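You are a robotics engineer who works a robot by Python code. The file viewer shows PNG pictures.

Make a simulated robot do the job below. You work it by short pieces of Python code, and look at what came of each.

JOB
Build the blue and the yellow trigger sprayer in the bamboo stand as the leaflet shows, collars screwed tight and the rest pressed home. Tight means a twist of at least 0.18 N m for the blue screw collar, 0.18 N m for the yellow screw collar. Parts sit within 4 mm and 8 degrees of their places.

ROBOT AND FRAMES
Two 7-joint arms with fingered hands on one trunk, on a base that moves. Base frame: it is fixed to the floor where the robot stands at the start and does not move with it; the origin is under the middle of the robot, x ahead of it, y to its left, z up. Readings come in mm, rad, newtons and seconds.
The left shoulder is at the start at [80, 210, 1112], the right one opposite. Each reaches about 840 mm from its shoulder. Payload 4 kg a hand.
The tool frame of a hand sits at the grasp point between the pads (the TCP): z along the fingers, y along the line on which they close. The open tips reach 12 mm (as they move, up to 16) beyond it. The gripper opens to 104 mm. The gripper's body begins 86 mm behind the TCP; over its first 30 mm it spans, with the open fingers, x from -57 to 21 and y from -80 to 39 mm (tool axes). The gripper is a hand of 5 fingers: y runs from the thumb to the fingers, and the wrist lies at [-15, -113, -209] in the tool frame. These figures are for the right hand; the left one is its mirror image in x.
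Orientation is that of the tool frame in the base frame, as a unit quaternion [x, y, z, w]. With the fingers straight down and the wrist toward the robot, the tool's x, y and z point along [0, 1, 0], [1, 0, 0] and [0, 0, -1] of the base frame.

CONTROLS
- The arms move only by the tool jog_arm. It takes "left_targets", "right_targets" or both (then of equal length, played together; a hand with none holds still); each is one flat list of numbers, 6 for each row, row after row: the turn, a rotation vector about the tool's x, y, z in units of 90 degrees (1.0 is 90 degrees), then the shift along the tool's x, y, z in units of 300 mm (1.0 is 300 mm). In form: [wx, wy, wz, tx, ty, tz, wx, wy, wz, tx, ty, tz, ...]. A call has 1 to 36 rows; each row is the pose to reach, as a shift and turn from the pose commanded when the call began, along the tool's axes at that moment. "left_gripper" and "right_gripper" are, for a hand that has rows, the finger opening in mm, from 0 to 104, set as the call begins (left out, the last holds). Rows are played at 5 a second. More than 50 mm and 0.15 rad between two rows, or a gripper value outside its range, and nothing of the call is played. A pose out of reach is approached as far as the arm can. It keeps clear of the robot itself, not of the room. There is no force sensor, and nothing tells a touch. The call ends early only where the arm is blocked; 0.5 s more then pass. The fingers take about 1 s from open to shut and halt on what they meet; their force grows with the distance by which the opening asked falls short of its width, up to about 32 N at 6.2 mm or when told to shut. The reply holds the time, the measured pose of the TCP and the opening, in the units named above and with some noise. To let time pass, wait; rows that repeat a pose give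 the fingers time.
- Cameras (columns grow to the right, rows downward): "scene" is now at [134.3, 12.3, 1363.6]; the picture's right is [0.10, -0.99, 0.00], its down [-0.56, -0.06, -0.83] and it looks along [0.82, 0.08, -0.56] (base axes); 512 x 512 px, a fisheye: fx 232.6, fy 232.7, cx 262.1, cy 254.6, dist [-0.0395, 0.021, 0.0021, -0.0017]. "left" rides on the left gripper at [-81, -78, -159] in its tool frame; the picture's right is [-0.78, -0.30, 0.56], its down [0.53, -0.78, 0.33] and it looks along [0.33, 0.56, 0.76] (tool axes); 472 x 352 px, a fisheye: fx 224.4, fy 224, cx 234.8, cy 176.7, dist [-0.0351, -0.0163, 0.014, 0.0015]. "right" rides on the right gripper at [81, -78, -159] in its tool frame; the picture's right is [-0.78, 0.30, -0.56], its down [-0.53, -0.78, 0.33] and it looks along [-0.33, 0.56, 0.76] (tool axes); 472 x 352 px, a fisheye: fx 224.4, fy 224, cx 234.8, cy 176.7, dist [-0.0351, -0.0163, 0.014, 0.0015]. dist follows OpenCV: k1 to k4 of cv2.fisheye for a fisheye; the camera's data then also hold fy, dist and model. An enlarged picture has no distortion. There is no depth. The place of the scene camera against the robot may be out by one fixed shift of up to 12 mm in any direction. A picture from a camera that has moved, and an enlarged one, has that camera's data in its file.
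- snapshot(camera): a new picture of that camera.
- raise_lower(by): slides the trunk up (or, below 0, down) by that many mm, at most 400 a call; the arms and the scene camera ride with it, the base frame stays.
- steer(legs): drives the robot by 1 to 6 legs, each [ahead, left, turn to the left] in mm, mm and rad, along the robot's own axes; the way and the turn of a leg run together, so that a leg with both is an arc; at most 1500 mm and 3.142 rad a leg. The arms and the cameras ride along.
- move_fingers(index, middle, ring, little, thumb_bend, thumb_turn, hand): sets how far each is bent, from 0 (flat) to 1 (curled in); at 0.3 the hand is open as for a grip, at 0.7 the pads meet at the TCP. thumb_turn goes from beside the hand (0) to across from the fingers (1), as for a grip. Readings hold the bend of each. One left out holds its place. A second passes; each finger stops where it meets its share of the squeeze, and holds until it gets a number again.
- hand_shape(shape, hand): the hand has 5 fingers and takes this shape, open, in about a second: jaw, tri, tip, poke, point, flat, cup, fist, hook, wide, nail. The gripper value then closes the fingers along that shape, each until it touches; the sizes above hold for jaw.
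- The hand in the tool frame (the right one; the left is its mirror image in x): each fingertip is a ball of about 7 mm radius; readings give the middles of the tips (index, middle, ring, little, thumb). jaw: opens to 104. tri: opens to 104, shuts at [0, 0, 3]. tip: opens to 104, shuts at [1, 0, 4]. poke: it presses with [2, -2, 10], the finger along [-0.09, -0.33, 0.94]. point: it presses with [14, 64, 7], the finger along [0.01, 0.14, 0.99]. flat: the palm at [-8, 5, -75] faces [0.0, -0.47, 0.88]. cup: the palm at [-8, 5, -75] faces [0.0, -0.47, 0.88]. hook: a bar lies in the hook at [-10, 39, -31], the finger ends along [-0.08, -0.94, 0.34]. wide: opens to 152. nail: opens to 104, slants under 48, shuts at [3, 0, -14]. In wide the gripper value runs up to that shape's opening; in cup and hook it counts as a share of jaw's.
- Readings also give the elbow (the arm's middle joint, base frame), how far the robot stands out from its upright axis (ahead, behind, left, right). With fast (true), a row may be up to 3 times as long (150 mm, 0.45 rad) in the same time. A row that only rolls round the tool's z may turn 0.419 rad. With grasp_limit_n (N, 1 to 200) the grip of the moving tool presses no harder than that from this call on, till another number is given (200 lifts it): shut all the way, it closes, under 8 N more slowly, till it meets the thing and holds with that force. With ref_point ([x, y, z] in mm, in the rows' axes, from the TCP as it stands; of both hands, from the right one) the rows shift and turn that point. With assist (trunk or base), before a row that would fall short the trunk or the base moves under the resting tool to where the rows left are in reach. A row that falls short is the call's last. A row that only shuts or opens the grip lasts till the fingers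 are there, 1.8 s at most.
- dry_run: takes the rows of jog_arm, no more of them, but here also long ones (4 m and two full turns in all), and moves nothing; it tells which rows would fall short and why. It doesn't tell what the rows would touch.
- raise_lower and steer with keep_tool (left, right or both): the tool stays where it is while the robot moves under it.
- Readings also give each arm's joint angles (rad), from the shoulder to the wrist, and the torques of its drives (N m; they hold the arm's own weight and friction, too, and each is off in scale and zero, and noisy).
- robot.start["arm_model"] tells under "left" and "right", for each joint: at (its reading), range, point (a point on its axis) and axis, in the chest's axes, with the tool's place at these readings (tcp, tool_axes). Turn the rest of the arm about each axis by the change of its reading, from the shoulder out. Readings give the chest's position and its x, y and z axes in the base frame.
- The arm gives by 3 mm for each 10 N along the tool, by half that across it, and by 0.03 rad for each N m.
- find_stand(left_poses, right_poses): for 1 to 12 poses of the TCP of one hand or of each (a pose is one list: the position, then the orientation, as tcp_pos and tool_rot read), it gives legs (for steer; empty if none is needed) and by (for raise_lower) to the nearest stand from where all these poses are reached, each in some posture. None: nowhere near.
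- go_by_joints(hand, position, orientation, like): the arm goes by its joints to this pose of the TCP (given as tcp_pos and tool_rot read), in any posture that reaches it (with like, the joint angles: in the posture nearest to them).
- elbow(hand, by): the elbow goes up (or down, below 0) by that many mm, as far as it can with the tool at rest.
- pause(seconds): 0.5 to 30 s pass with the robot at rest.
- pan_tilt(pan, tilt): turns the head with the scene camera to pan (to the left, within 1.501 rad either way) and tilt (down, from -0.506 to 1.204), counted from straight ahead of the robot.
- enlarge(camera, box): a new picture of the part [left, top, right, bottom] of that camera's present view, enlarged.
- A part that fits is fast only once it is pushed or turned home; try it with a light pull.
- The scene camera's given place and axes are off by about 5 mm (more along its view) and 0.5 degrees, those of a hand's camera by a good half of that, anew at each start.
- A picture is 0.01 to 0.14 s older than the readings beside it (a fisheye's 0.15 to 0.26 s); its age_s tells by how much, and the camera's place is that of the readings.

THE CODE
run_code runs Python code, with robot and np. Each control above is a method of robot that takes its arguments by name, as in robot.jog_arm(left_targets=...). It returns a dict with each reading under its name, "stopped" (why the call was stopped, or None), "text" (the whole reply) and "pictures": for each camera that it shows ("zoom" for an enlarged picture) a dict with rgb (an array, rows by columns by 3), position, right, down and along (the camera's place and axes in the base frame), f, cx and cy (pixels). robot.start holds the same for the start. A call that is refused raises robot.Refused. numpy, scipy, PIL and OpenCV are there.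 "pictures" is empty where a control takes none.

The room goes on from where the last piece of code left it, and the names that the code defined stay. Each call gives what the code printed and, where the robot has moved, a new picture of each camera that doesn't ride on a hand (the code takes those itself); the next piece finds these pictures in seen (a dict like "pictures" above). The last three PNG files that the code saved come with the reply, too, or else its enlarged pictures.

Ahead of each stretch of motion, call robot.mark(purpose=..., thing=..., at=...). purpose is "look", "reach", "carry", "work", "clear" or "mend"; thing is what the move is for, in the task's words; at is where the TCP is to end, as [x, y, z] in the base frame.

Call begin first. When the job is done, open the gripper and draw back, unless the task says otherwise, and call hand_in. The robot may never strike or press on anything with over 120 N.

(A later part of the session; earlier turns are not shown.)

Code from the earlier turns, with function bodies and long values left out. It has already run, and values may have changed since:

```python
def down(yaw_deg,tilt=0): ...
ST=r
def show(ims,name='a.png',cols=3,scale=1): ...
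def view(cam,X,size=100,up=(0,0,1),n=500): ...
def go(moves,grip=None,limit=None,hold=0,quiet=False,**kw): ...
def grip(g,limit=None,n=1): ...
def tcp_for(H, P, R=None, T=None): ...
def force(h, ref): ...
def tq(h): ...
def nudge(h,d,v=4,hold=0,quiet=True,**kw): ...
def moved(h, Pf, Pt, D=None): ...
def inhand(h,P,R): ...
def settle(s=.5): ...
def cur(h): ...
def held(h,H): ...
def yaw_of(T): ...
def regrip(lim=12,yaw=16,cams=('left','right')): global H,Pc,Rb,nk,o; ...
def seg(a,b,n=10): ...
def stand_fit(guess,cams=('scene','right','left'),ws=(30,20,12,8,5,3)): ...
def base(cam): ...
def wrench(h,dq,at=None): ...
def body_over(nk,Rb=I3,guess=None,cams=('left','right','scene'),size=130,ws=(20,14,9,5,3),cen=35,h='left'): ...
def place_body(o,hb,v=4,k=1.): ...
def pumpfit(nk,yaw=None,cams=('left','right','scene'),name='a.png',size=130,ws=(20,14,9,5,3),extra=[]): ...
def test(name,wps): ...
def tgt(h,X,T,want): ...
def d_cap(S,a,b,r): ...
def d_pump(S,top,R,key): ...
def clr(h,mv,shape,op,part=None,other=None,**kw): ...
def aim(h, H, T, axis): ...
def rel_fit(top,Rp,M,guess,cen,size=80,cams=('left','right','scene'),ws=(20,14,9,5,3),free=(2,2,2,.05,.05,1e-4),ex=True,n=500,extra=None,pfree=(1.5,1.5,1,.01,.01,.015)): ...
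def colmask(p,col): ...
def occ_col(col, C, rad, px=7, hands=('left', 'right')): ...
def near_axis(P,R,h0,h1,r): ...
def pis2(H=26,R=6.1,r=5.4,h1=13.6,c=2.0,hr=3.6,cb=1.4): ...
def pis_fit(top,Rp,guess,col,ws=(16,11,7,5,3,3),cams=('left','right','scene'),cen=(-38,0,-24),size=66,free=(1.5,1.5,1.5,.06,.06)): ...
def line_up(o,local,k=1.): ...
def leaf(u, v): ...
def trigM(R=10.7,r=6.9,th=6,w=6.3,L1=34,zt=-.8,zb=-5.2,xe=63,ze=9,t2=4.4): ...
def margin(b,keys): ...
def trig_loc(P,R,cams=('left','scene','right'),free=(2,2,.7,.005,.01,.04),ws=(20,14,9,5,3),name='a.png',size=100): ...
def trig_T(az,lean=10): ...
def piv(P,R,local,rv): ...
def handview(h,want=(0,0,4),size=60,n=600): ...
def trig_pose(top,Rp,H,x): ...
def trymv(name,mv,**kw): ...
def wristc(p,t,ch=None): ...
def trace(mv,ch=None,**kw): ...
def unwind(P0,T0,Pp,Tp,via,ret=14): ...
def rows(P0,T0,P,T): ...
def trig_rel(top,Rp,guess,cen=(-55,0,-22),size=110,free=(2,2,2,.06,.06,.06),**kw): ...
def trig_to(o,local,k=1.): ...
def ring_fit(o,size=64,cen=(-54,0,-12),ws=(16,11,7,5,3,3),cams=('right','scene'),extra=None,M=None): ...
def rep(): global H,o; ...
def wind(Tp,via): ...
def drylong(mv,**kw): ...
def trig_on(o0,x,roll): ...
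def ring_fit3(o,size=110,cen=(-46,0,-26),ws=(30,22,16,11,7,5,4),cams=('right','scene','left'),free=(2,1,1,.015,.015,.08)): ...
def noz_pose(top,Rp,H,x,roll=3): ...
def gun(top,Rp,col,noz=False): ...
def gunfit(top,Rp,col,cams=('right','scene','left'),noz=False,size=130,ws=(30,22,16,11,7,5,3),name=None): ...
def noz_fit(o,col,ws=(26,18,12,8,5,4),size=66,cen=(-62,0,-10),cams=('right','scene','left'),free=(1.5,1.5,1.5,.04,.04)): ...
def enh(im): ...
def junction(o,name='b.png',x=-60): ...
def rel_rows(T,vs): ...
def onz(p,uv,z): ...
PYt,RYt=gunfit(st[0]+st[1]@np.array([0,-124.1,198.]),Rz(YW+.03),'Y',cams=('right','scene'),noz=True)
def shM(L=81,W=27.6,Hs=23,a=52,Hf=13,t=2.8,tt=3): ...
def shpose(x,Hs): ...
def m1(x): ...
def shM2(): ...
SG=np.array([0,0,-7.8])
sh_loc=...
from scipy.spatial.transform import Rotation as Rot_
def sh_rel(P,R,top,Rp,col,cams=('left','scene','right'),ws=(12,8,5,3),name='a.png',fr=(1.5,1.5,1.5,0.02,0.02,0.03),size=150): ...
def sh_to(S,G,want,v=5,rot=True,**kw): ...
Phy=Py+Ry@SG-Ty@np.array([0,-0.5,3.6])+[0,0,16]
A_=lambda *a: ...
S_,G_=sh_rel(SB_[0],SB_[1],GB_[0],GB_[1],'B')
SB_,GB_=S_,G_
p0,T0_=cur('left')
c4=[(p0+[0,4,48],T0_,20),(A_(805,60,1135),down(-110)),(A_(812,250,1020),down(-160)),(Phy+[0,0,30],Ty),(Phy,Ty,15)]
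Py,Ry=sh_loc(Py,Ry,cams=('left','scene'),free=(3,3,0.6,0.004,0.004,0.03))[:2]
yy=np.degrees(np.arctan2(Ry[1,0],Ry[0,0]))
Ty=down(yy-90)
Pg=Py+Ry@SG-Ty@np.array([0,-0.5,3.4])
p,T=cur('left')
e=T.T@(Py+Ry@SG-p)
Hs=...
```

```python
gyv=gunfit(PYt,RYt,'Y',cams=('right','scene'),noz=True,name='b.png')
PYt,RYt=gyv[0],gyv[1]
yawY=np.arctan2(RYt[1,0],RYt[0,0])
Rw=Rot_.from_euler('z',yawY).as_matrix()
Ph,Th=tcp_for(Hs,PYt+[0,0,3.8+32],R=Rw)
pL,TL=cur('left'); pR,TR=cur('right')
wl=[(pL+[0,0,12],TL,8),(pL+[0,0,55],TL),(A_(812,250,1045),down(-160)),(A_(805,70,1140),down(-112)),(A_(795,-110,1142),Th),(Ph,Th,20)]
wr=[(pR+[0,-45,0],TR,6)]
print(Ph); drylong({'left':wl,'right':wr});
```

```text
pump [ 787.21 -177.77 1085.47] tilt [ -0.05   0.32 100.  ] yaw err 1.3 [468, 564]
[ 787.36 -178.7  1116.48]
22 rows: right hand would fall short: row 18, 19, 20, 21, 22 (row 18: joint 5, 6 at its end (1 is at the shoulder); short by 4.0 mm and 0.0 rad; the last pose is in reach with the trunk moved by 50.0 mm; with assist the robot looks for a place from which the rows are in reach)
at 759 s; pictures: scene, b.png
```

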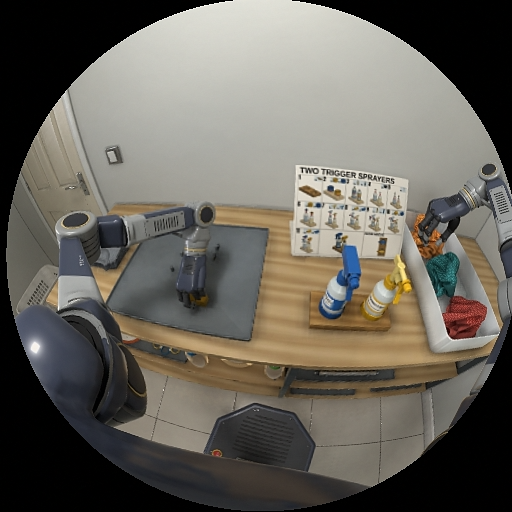

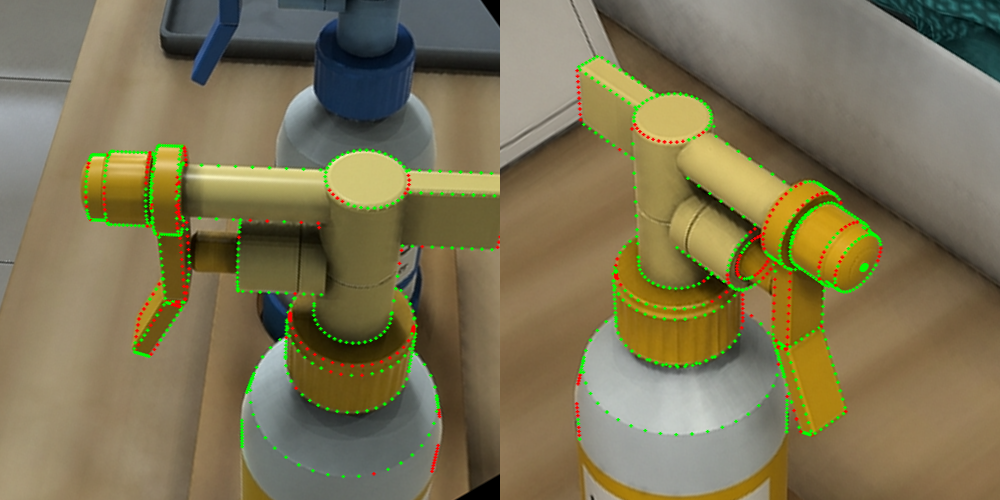

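```python
print(ST['right_joint angles'])
for d,yw in (([0,-45,-30],86),([0,-45,0],76),([-15,-45,-20],86),([0,-45,-20],80)):
    print(d,yw); drylong({'left':wl,'right':[(pR+d,down(yw),6)]})
```

```text
[0.522, 1.705, -1.194, 0.412, 1.944, -1.965, -1.646]
[0, -45, -30] 86
22 rows: every row is in reach
[0, -45, 0] 76
22 rows: every row is in reach
[-15, -45, -20] 86
22 rows: every row is in reach
[0, -45, -20] 80
22 rows: every row is in reach
at 759 s; pictures: scene
```

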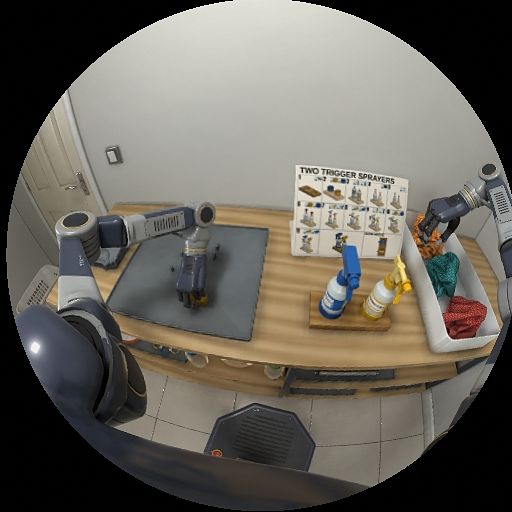

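```python
robot.mark(purpose='carry',thing='yellow shroud',at=[float(v) for v in Ph])
go({'left':wl,'right':[(pR+[0,-45,-30],TR,6)]}); settle()
Pe,Re=held('left',Hs)
P4,R4=sh_loc(Pe,Re,cams=('left','scene','right'),free=(2,2,2,0.03,0.03,0.04))[:2]
S_,G_=sh_rel(P4,R4,PYt,RYt,'Y',name='b.png')
S_,G_=sh_rel(S_[0],S_[1],G_[0],G_[1],'Y',name='b.png')
```

```text
left t 764.7 rows 22 at [ 785.65 -179.17 1114.75] err [-1.71 -0.47 -1.73] rot [6.36 1.7  3.5 ] open 22.5
right t 764.7 rows 22 at [ 850.62 -341.24 1079.77] err [ 1.02 -2.42 -1.33] rot [ 3.91  0.1  -0.51] open 31.3
loc [ 786.82 -177.95 1118.71] sd [0.46 0.43 0.5 ] zaxis [ 2.87  1.38 99.95] xaxis [99.8  -5.72 -2.78] inl [83, 110, 90] sh [ 0.55  0.14 -0.29 -0.59 -0.16 -0.27]
pump [ 787.45 -177.64 1084.55] tilt [ -0.05   0.27 100.  ] yaw err 1.2 | shroud rel [-0.81 -0.59 34.85] deg [-0.83  1.69 -0.34] sd [0.08 0.13 0.08] [489, 597, 502]
pump [ 787.43 -177.8  1084.3 ] tilt [ -0.01   0.2  100.  ] yaw err 1.2 | shroud rel [-0.88 -0.55 34.91] deg [-0.87  1.67 -0.41] sd [0.08 0.13 0.08] [511, 596, 497]
at 765 s; pictures: scene, a.png, b.png
```

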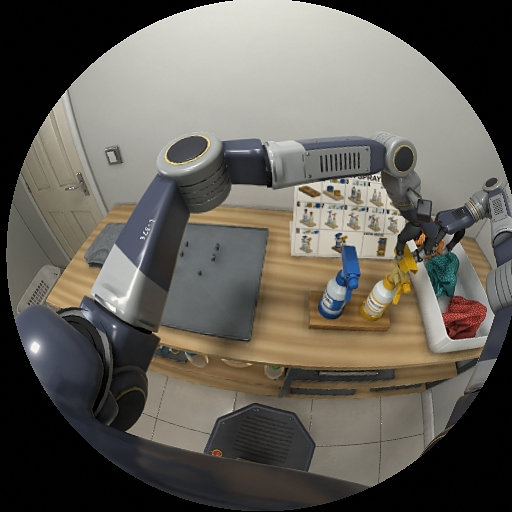

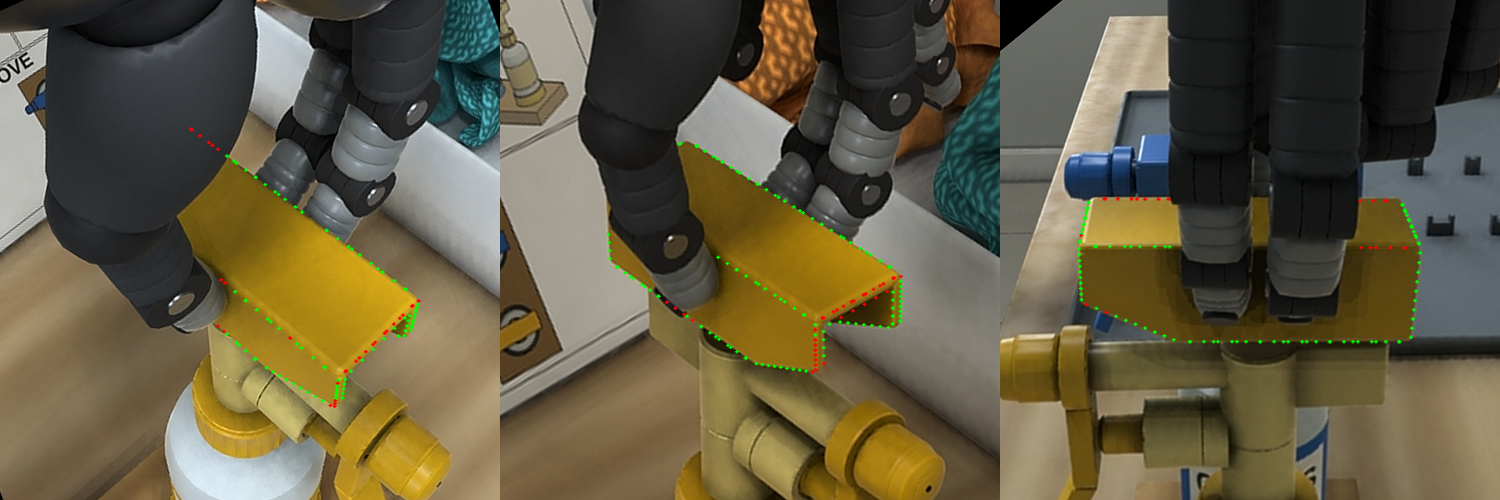

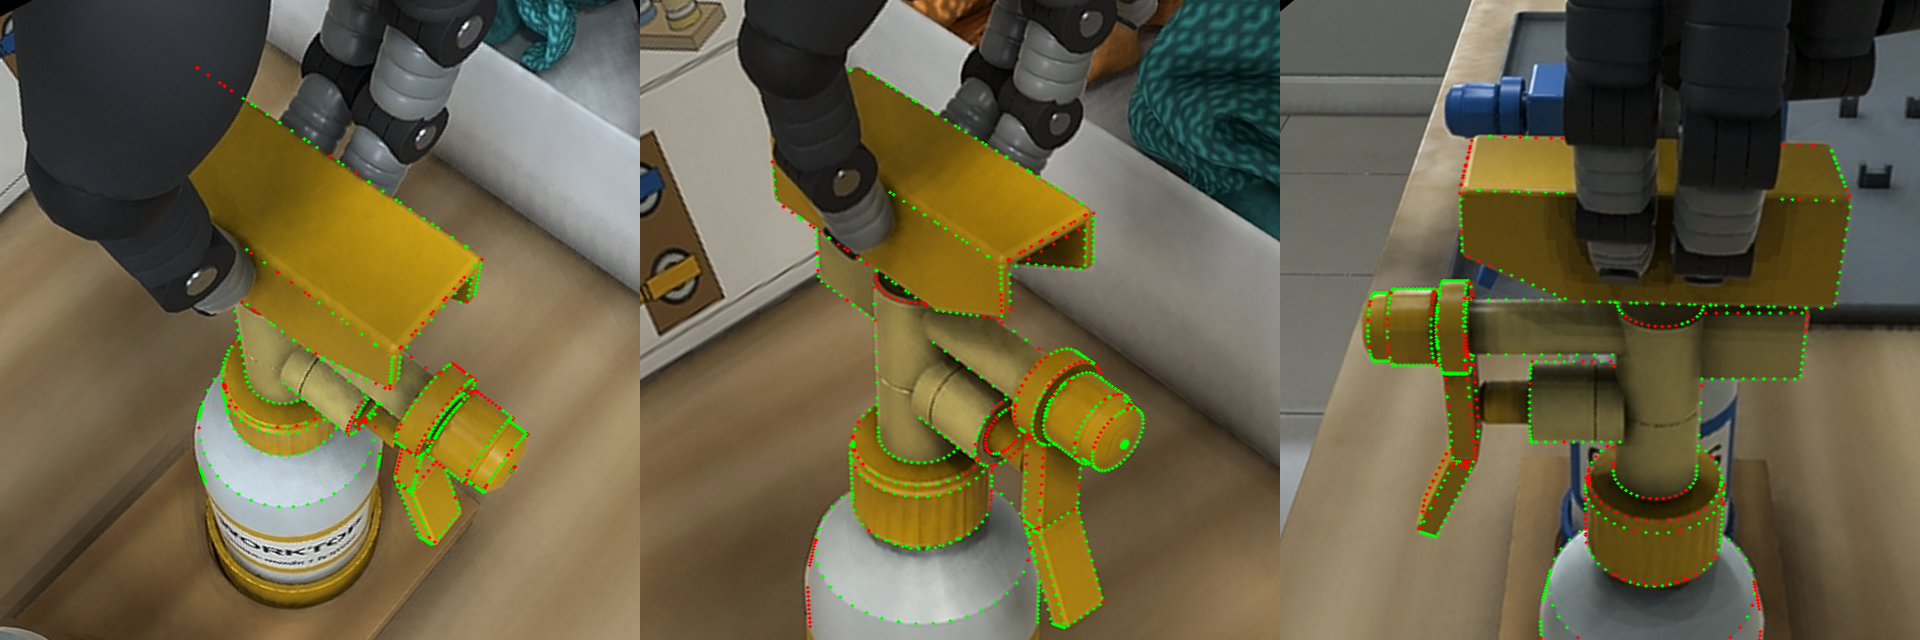

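```python
robot.mark(purpose='carry',thing='yellow shroud',at=[float(v) for v in cur('left')[0]+[1,0.7,-27]])
Se=sh_to(S_,G_,(0,0.15,29),v=4)
S_,G_=sh_rel(Se[0],Se[1],G_[0],G_[1],'Y')
```

```text
in hand [ 0.9  -1.19 -4.37] z [  2.05  -1.51 -99.97] x [99.97  1.36  2.03]
left t 766.1 rows 2 at [ 788.01 -178.79 1109.27] err [ 1.43 -0.09  0.37] rot [-2.5  -5.83  0.52] open 22.5
dF [-0.19  0.56  1.02]
pump [ 787.32 -177.65 1084.6 ] tilt [ -0.17   0.36 100.  ] yaw err 1.3 | shroud rel [ 1.06 -0.27 29.09] deg [-0.14 -0.42  0.11] sd [0.08 0.13 0.08] [432, 575, 503]
at 767 s; pictures: scene, a.png
```

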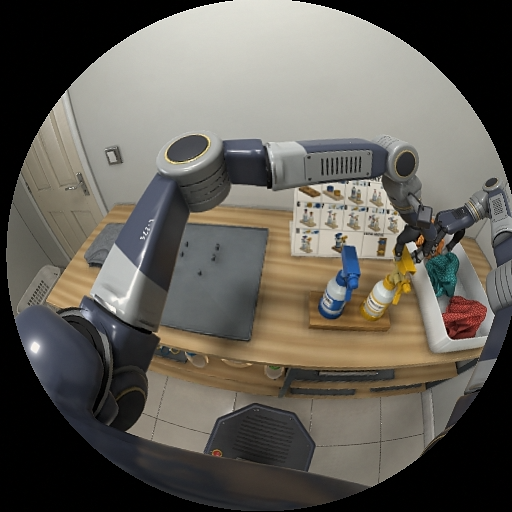

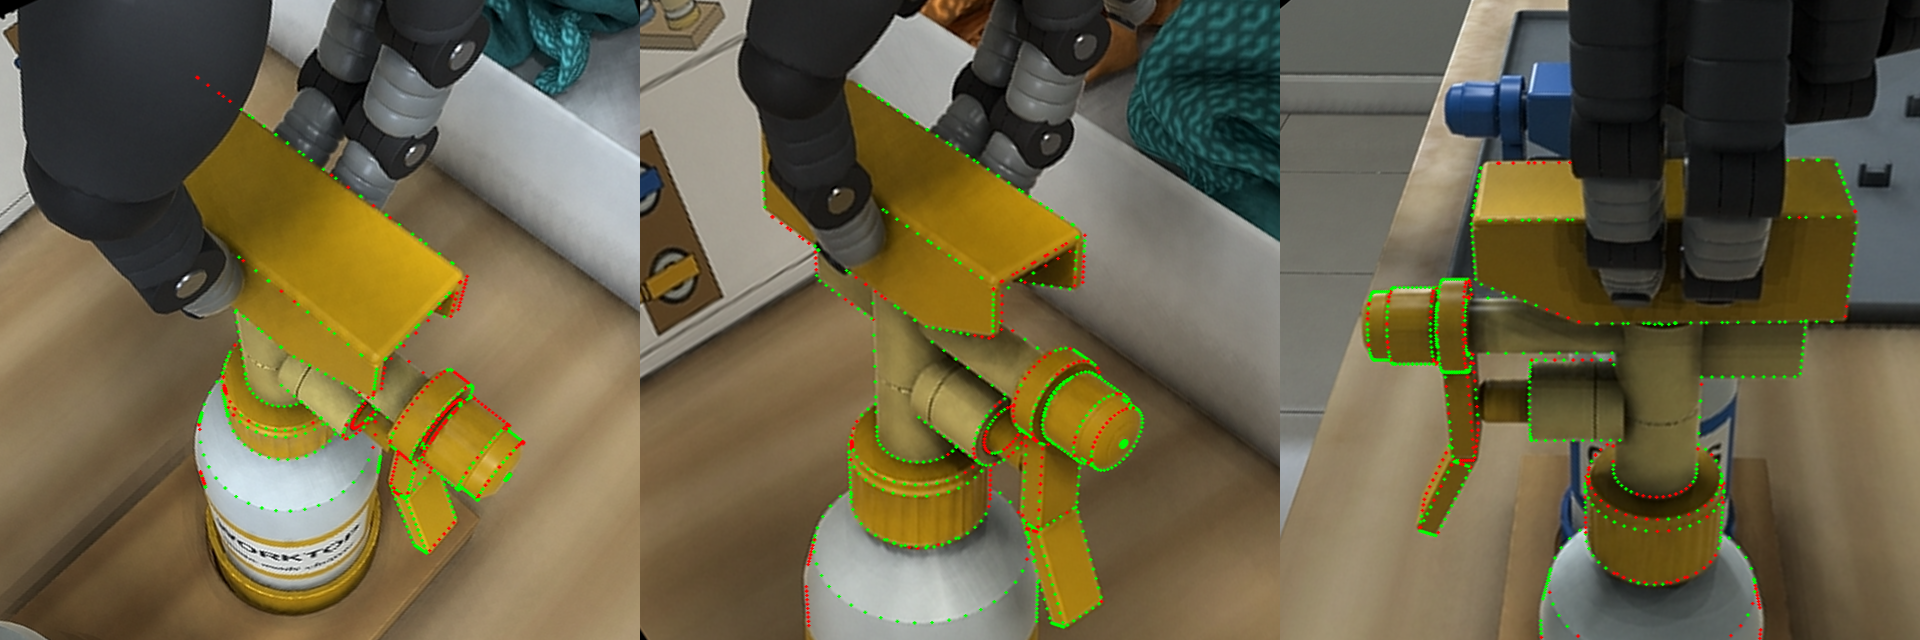

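```python
tS=tq('left')
Se=sh_to(S_,G_,(0.3,0.05,19),v=3,rot=False)
S_,G_=sh_rel(Se[0],Se[1],G_[0],G_[1],'Y')
```

```text
in hand [ 0.5  -0.83 -4.64] z [  1.69  -1.69 -99.97] x [99.98  1.    1.67]
left t 767.8 rows 5 at [ 785.3  -178.24 1100.13] err [-1.88  0.07  1.19] rot [-0.85  0.88 -2.12] open 22.3
dF [ 0.44 -0.81 -1.29]
pump [ 787.19 -177.57 1084.79] tilt [ -0.12   0.42 100.  ] yaw err 1.4 | shroud rel [-0.81  0.33 19.07] deg [ 0.01 -0.39 -0.06] sd [0.08 0.13 0.09] [439, 565, 494]
at 768 s; pictures: scene, a.png
```

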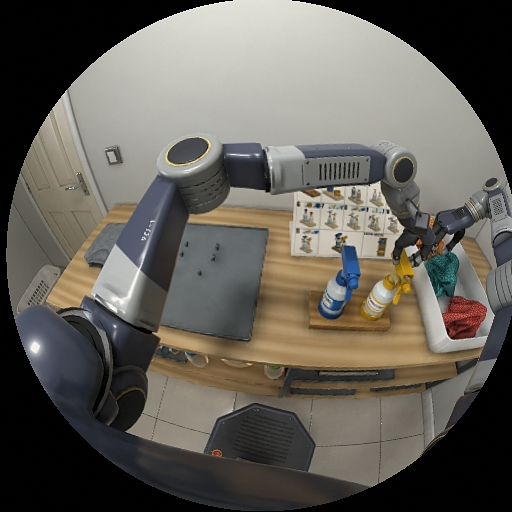

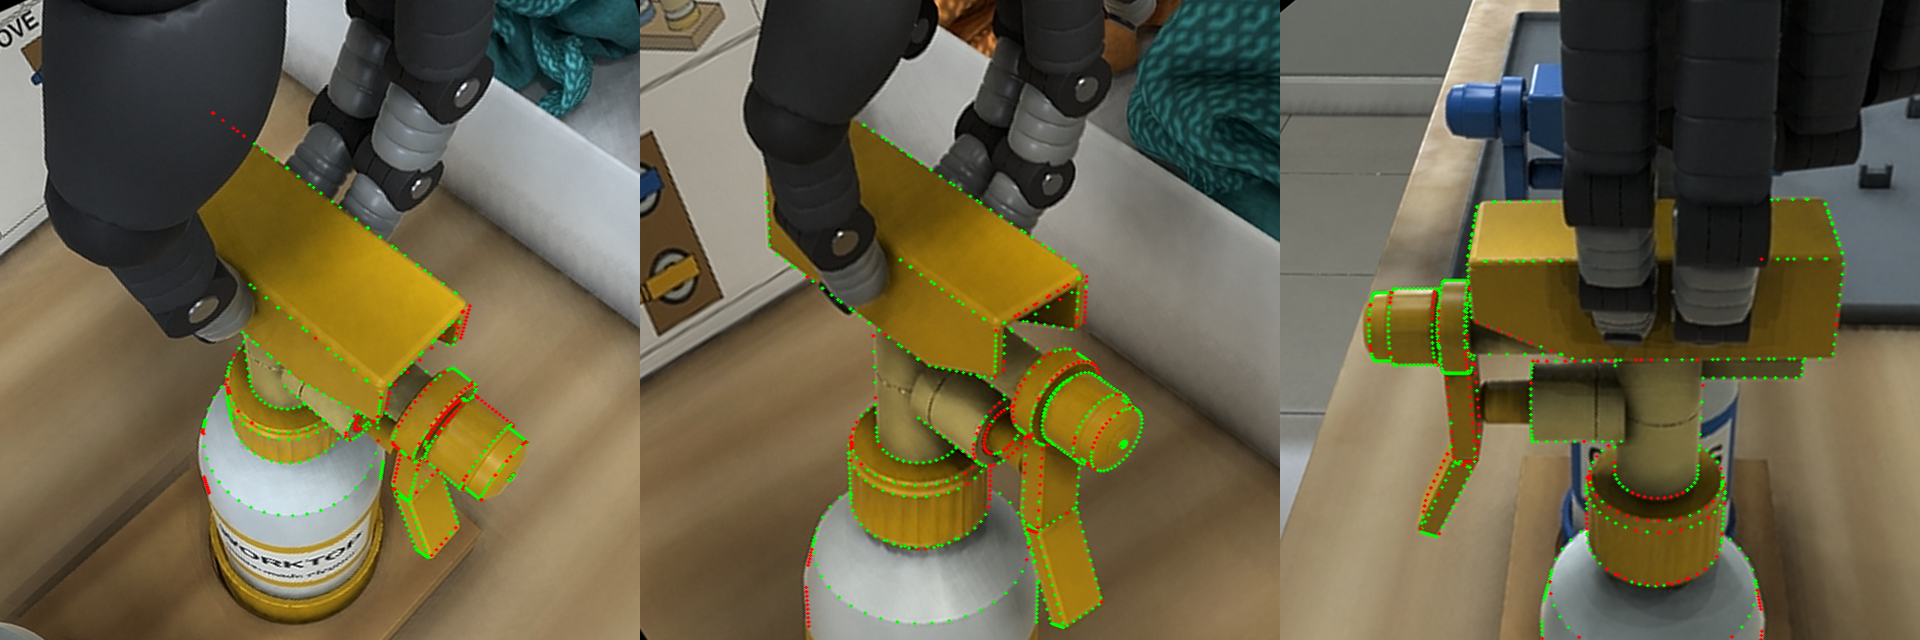

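```python
robot.mark(purpose='work',thing='yellow shroud',at=[float(v) for v in cur('left')[0]+[0.6,0,-16]])
Se=sh_to(S_,G_,(-0.2,0.2,8),v=3,rot=False,grip={'left':0},limit=19)
S_,G_=sh_rel(Se[0],Se[1],G_[0],G_[1],'Y')
print(force('left',tS))
```

```text
in hand [ 1.13 -1.27 -3.8 ] z [  1.71  -1.4  -99.98] x [99.98  1.01  1.69]
left t 769.6 rows 5 at [ 786.8  -177.71 1087.86] err [ 0.88  0.82 -1.09] rot [1.4  0.63 1.15] open 20.7
dF [-0.13 -0.53  0.14]
pump [ 787.12 -177.13 1084.72] tilt [ -0.24   0.43 100.  ] yaw err 1.4 | shroud rel [ 0.24 -0.15  7.82] deg [ 0.27 -1.24 -0.12] sd [0.08 0.13 0.09] [448, 540, 473]
[ 0.3  -1.33 -1.16]
at 770 s; pictures: scene, a.png
```

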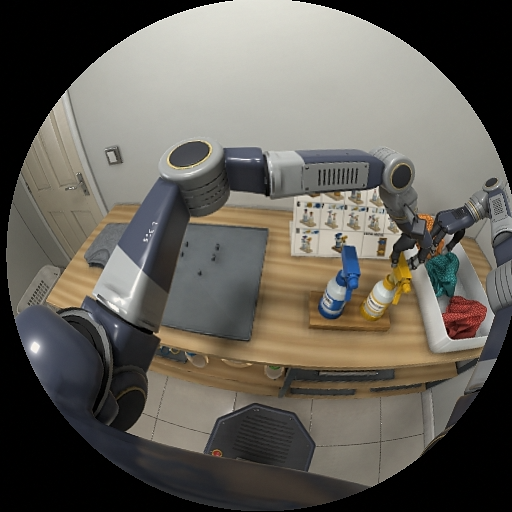

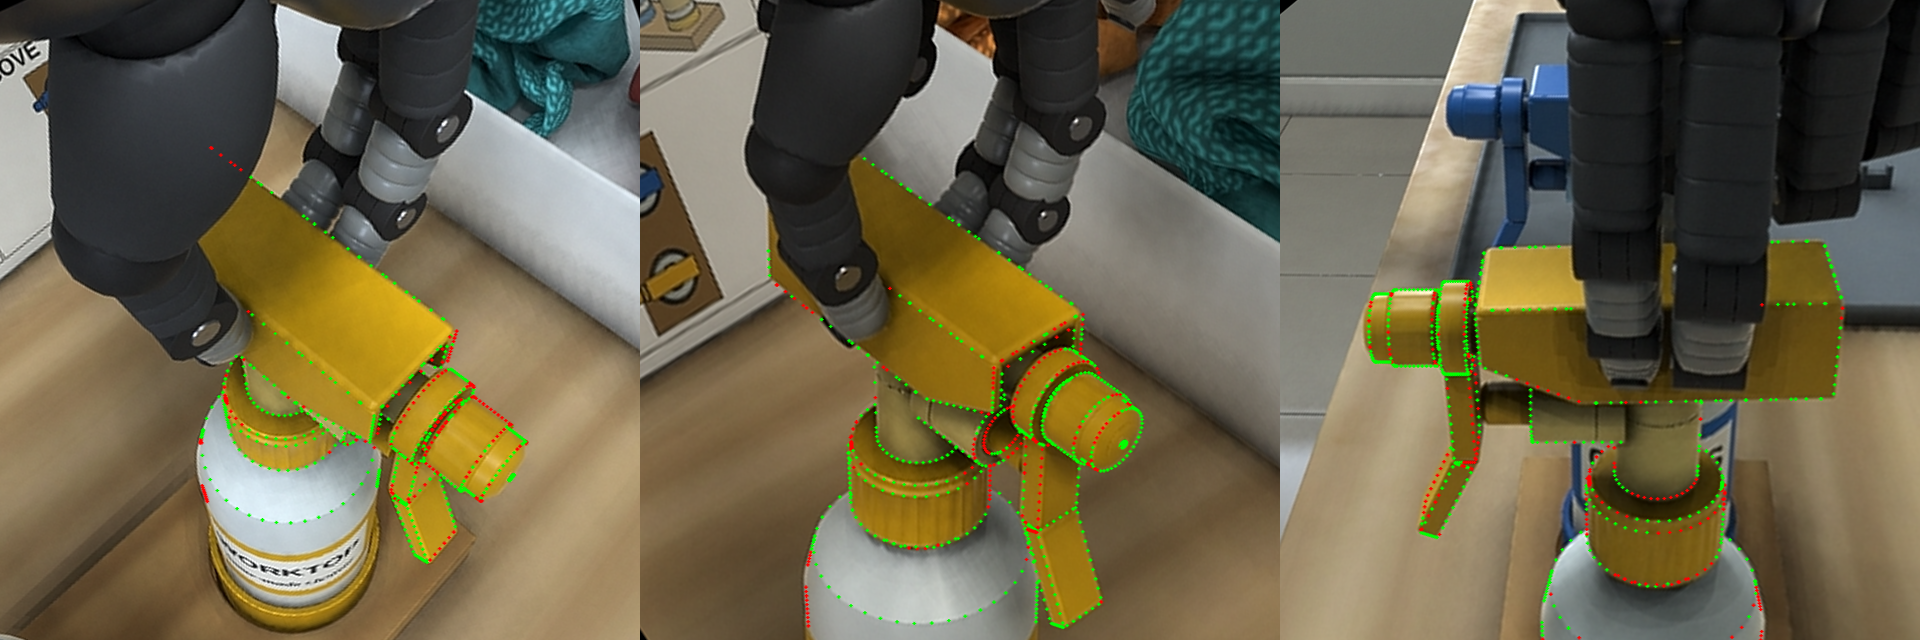

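```python
Se=sh_to(S_,G_,(0.1,0,-0.5),v=1.5,rot=True)
S_,G_=sh_rel(G_[0]+G_[1]@A_(0,0,3.8),G_[1],G_[0],G_[1],'Y')
print(force('left',tS), cur('left')[0])
```

```text
in hand [ 0.67 -0.47 -4.55] z [  0.03  -1.07 -99.99] x [99.99  1.13  0.02]
left t 771.9 rows 7 at [ 786.49 -179.14 1084.8 ] err [-0.06 -1.58  5.14] rot [-1.64 -4.4  -3.45] open 21.0
dF [0.23 1.75 5.69]
pump [ 786.74 -178.09 1085.16] tilt [ -0.44   0.17 100.  ] yaw err 1.4 | shroud rel [-0.01  0.13  3.83] deg [-0.67 -0.02 -0.19] sd [0.08 0.13 0.09] [424, 568, 468]
[0.52 0.42 4.53] [ 786.46 -179.13 1084.73]
at 772 s; pictures: scene, a.png
```

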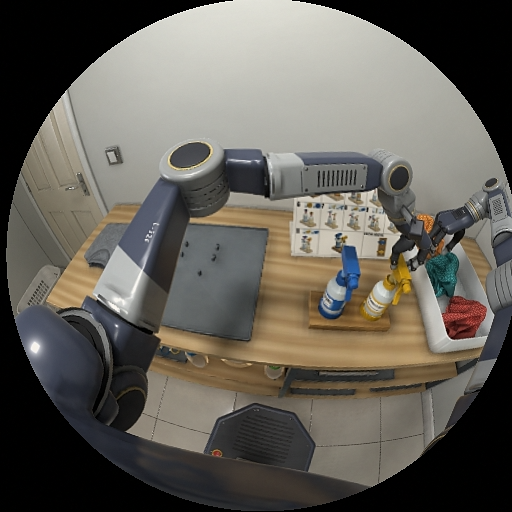

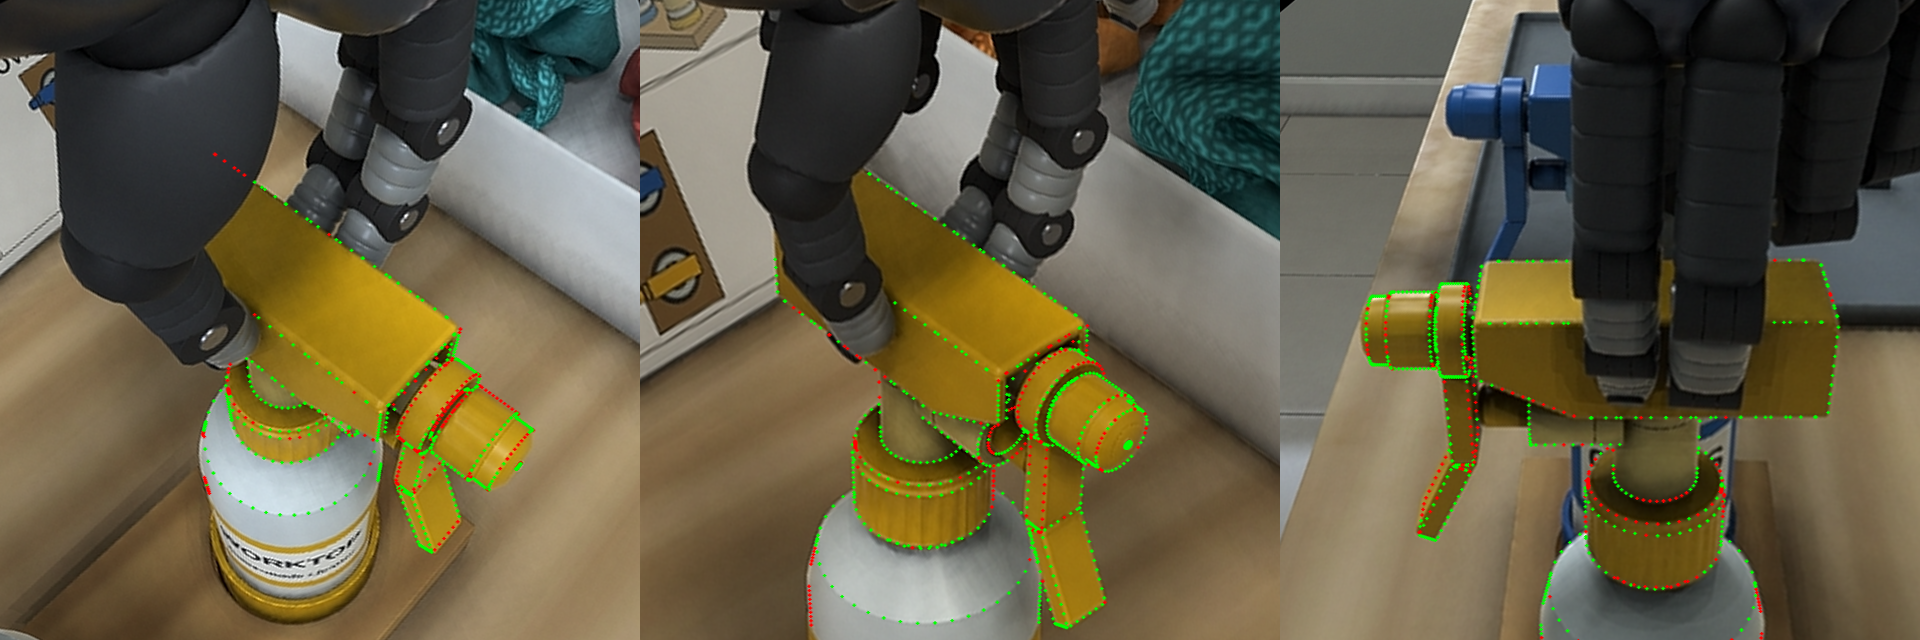

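```python
nudge('left',[0.5,1.2,-7.5],v=2); settle()
S_,G_=sh_rel(S_[0],S_[1],G_[0],G_[1],'Y')
print(force('left',tS), cur('left')[0])
```

```text
left moved [ 0.74  0.04 -2.49] dF [ 1.32 -1.18  9.05] t 773.7
pump [ 786.78 -177.46 1085.29] tilt [ -0.35   0.61 100.  ] yaw err 0.9 | shroud rel [0.11 0.01 3.57] deg [-0.58 -0.16  0.18] sd [0.08 0.13 0.1 ] [438, 515, 462]
[ 1.27  0.36 14.63] [ 787.2  -179.06 1082.23]
at 774 s; pictures: scene, a.png
```

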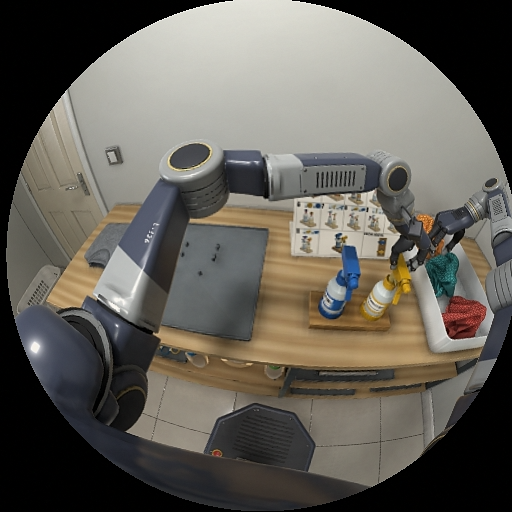

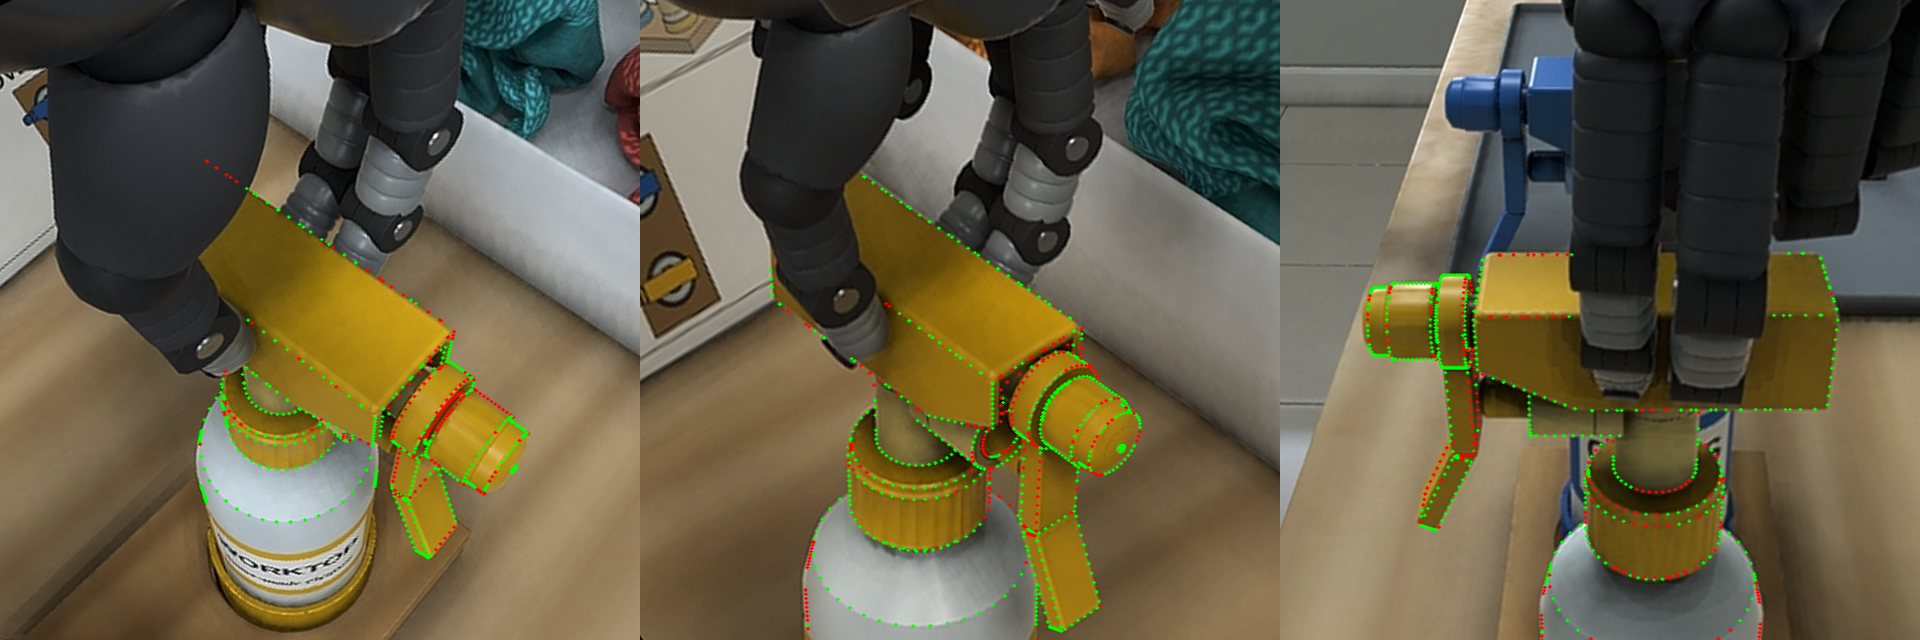

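```python
nudge('left',[-0.3,-1.2,14],v=3); settle()
S2,G2=sh_rel(S_[0]+[0,0,2.5],S_[1],G_[0]+[0,0,1.5],G_[1],'Y',fr=(1.5,1.5,3,0.02,0.02,0.03),ws=(20,14,9,5,3))
print(force('left',tS), cur('left')[0]); inhand('left',*S2)
```

```text
left moved [-0.17 -0.03  4.72] dF [ -1.28  -0.91 -17.13] t 775.6
pump [ 786.5  -178.18 1087.24] tilt [-0.8  -1.05 99.99] yaw err 1.3 | shroud rel [-0.13  0.24  3.86] deg [-0.73 -0.    0.11] sd [0.08 0.13 0.09] [437, 526, 454]
[-0.15 -1.36 -1.57] [ 787.1  -179.18 1087.18]
 in hand [-0.78 -1.22 -3.92] z [  -0.02   -0.98 -100.  ] x [100.     0.82  -0.02]
at 776 s; pictures: scene, a.png
```

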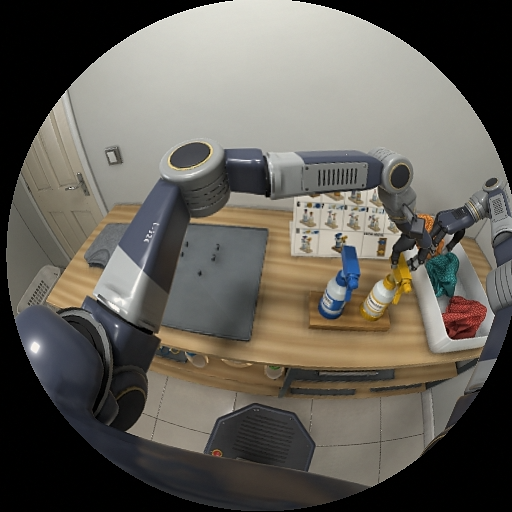

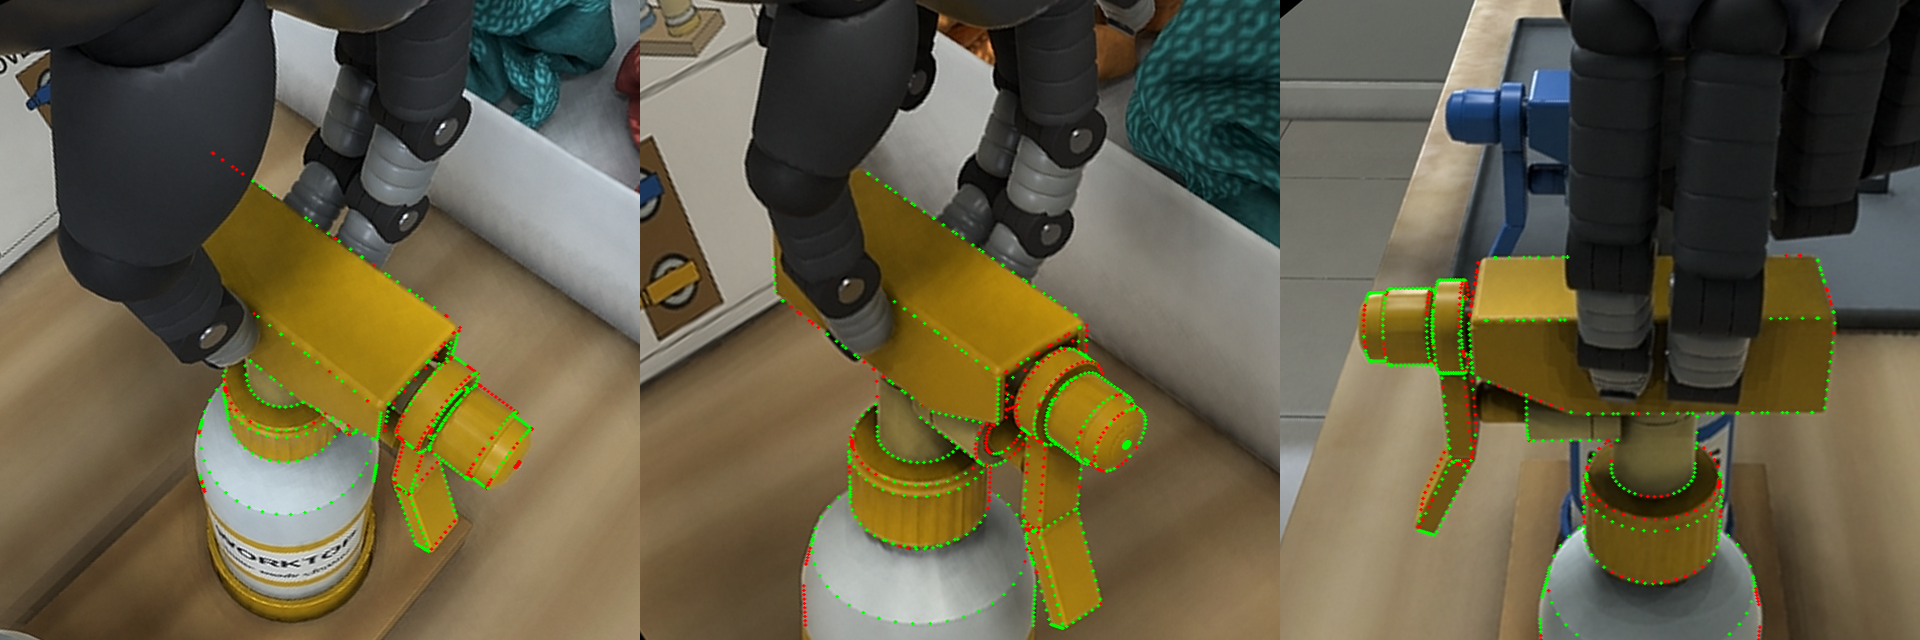

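```python
footY=np.array([PYt[0],PYt[1],890.])
vA=[view(c,footY,size=130,n=600) for c in ('scene','right','left')]
D=Rot_.from_euler('z',np.radians(-1.3)).as_matrix()
D=Rot_.from_rotvec(np.cross(D@G2[1][:,2],[0,0.002,1.])).as_matrix()@D
P,T=moved('left',G2[0],np.array([787.1,-177.6,1084.0]),D)
go({'left':[(P,T,2)]}); settle()
S_,G_=sh_rel(S2[0]+[0.5,0.5,-2.4],D@S2[1],G2[0]+[0.5,0.5,-2.4],D@G2[1],'Y')
print(force('left',tS))
vB=[view(c,footY,size=130,n=600) for c in ('scene','right','left')]
show([v['rgb'] for v in vA+vB],name='b.png')
```

```text
left t 776.8 rows 2 at [ 788.33 -178.33 1083.48] err [ 0.64  0.29 -0.47] rot [3.89 0.85 4.79] open 20.0
pump [ 787.1  -177.   1085.21] tilt [ -0.76  -0.22 100.  ] yaw err 0.3 | shroud rel [-0.02  0.19  3.89] deg [-0.73  0.13  0.04] sd [0.08 0.13 0.09] [434, 514, 468]
[ 1.08 -1.23  1.28]
at 777 s; pictures: scene, a.png, b.png
```

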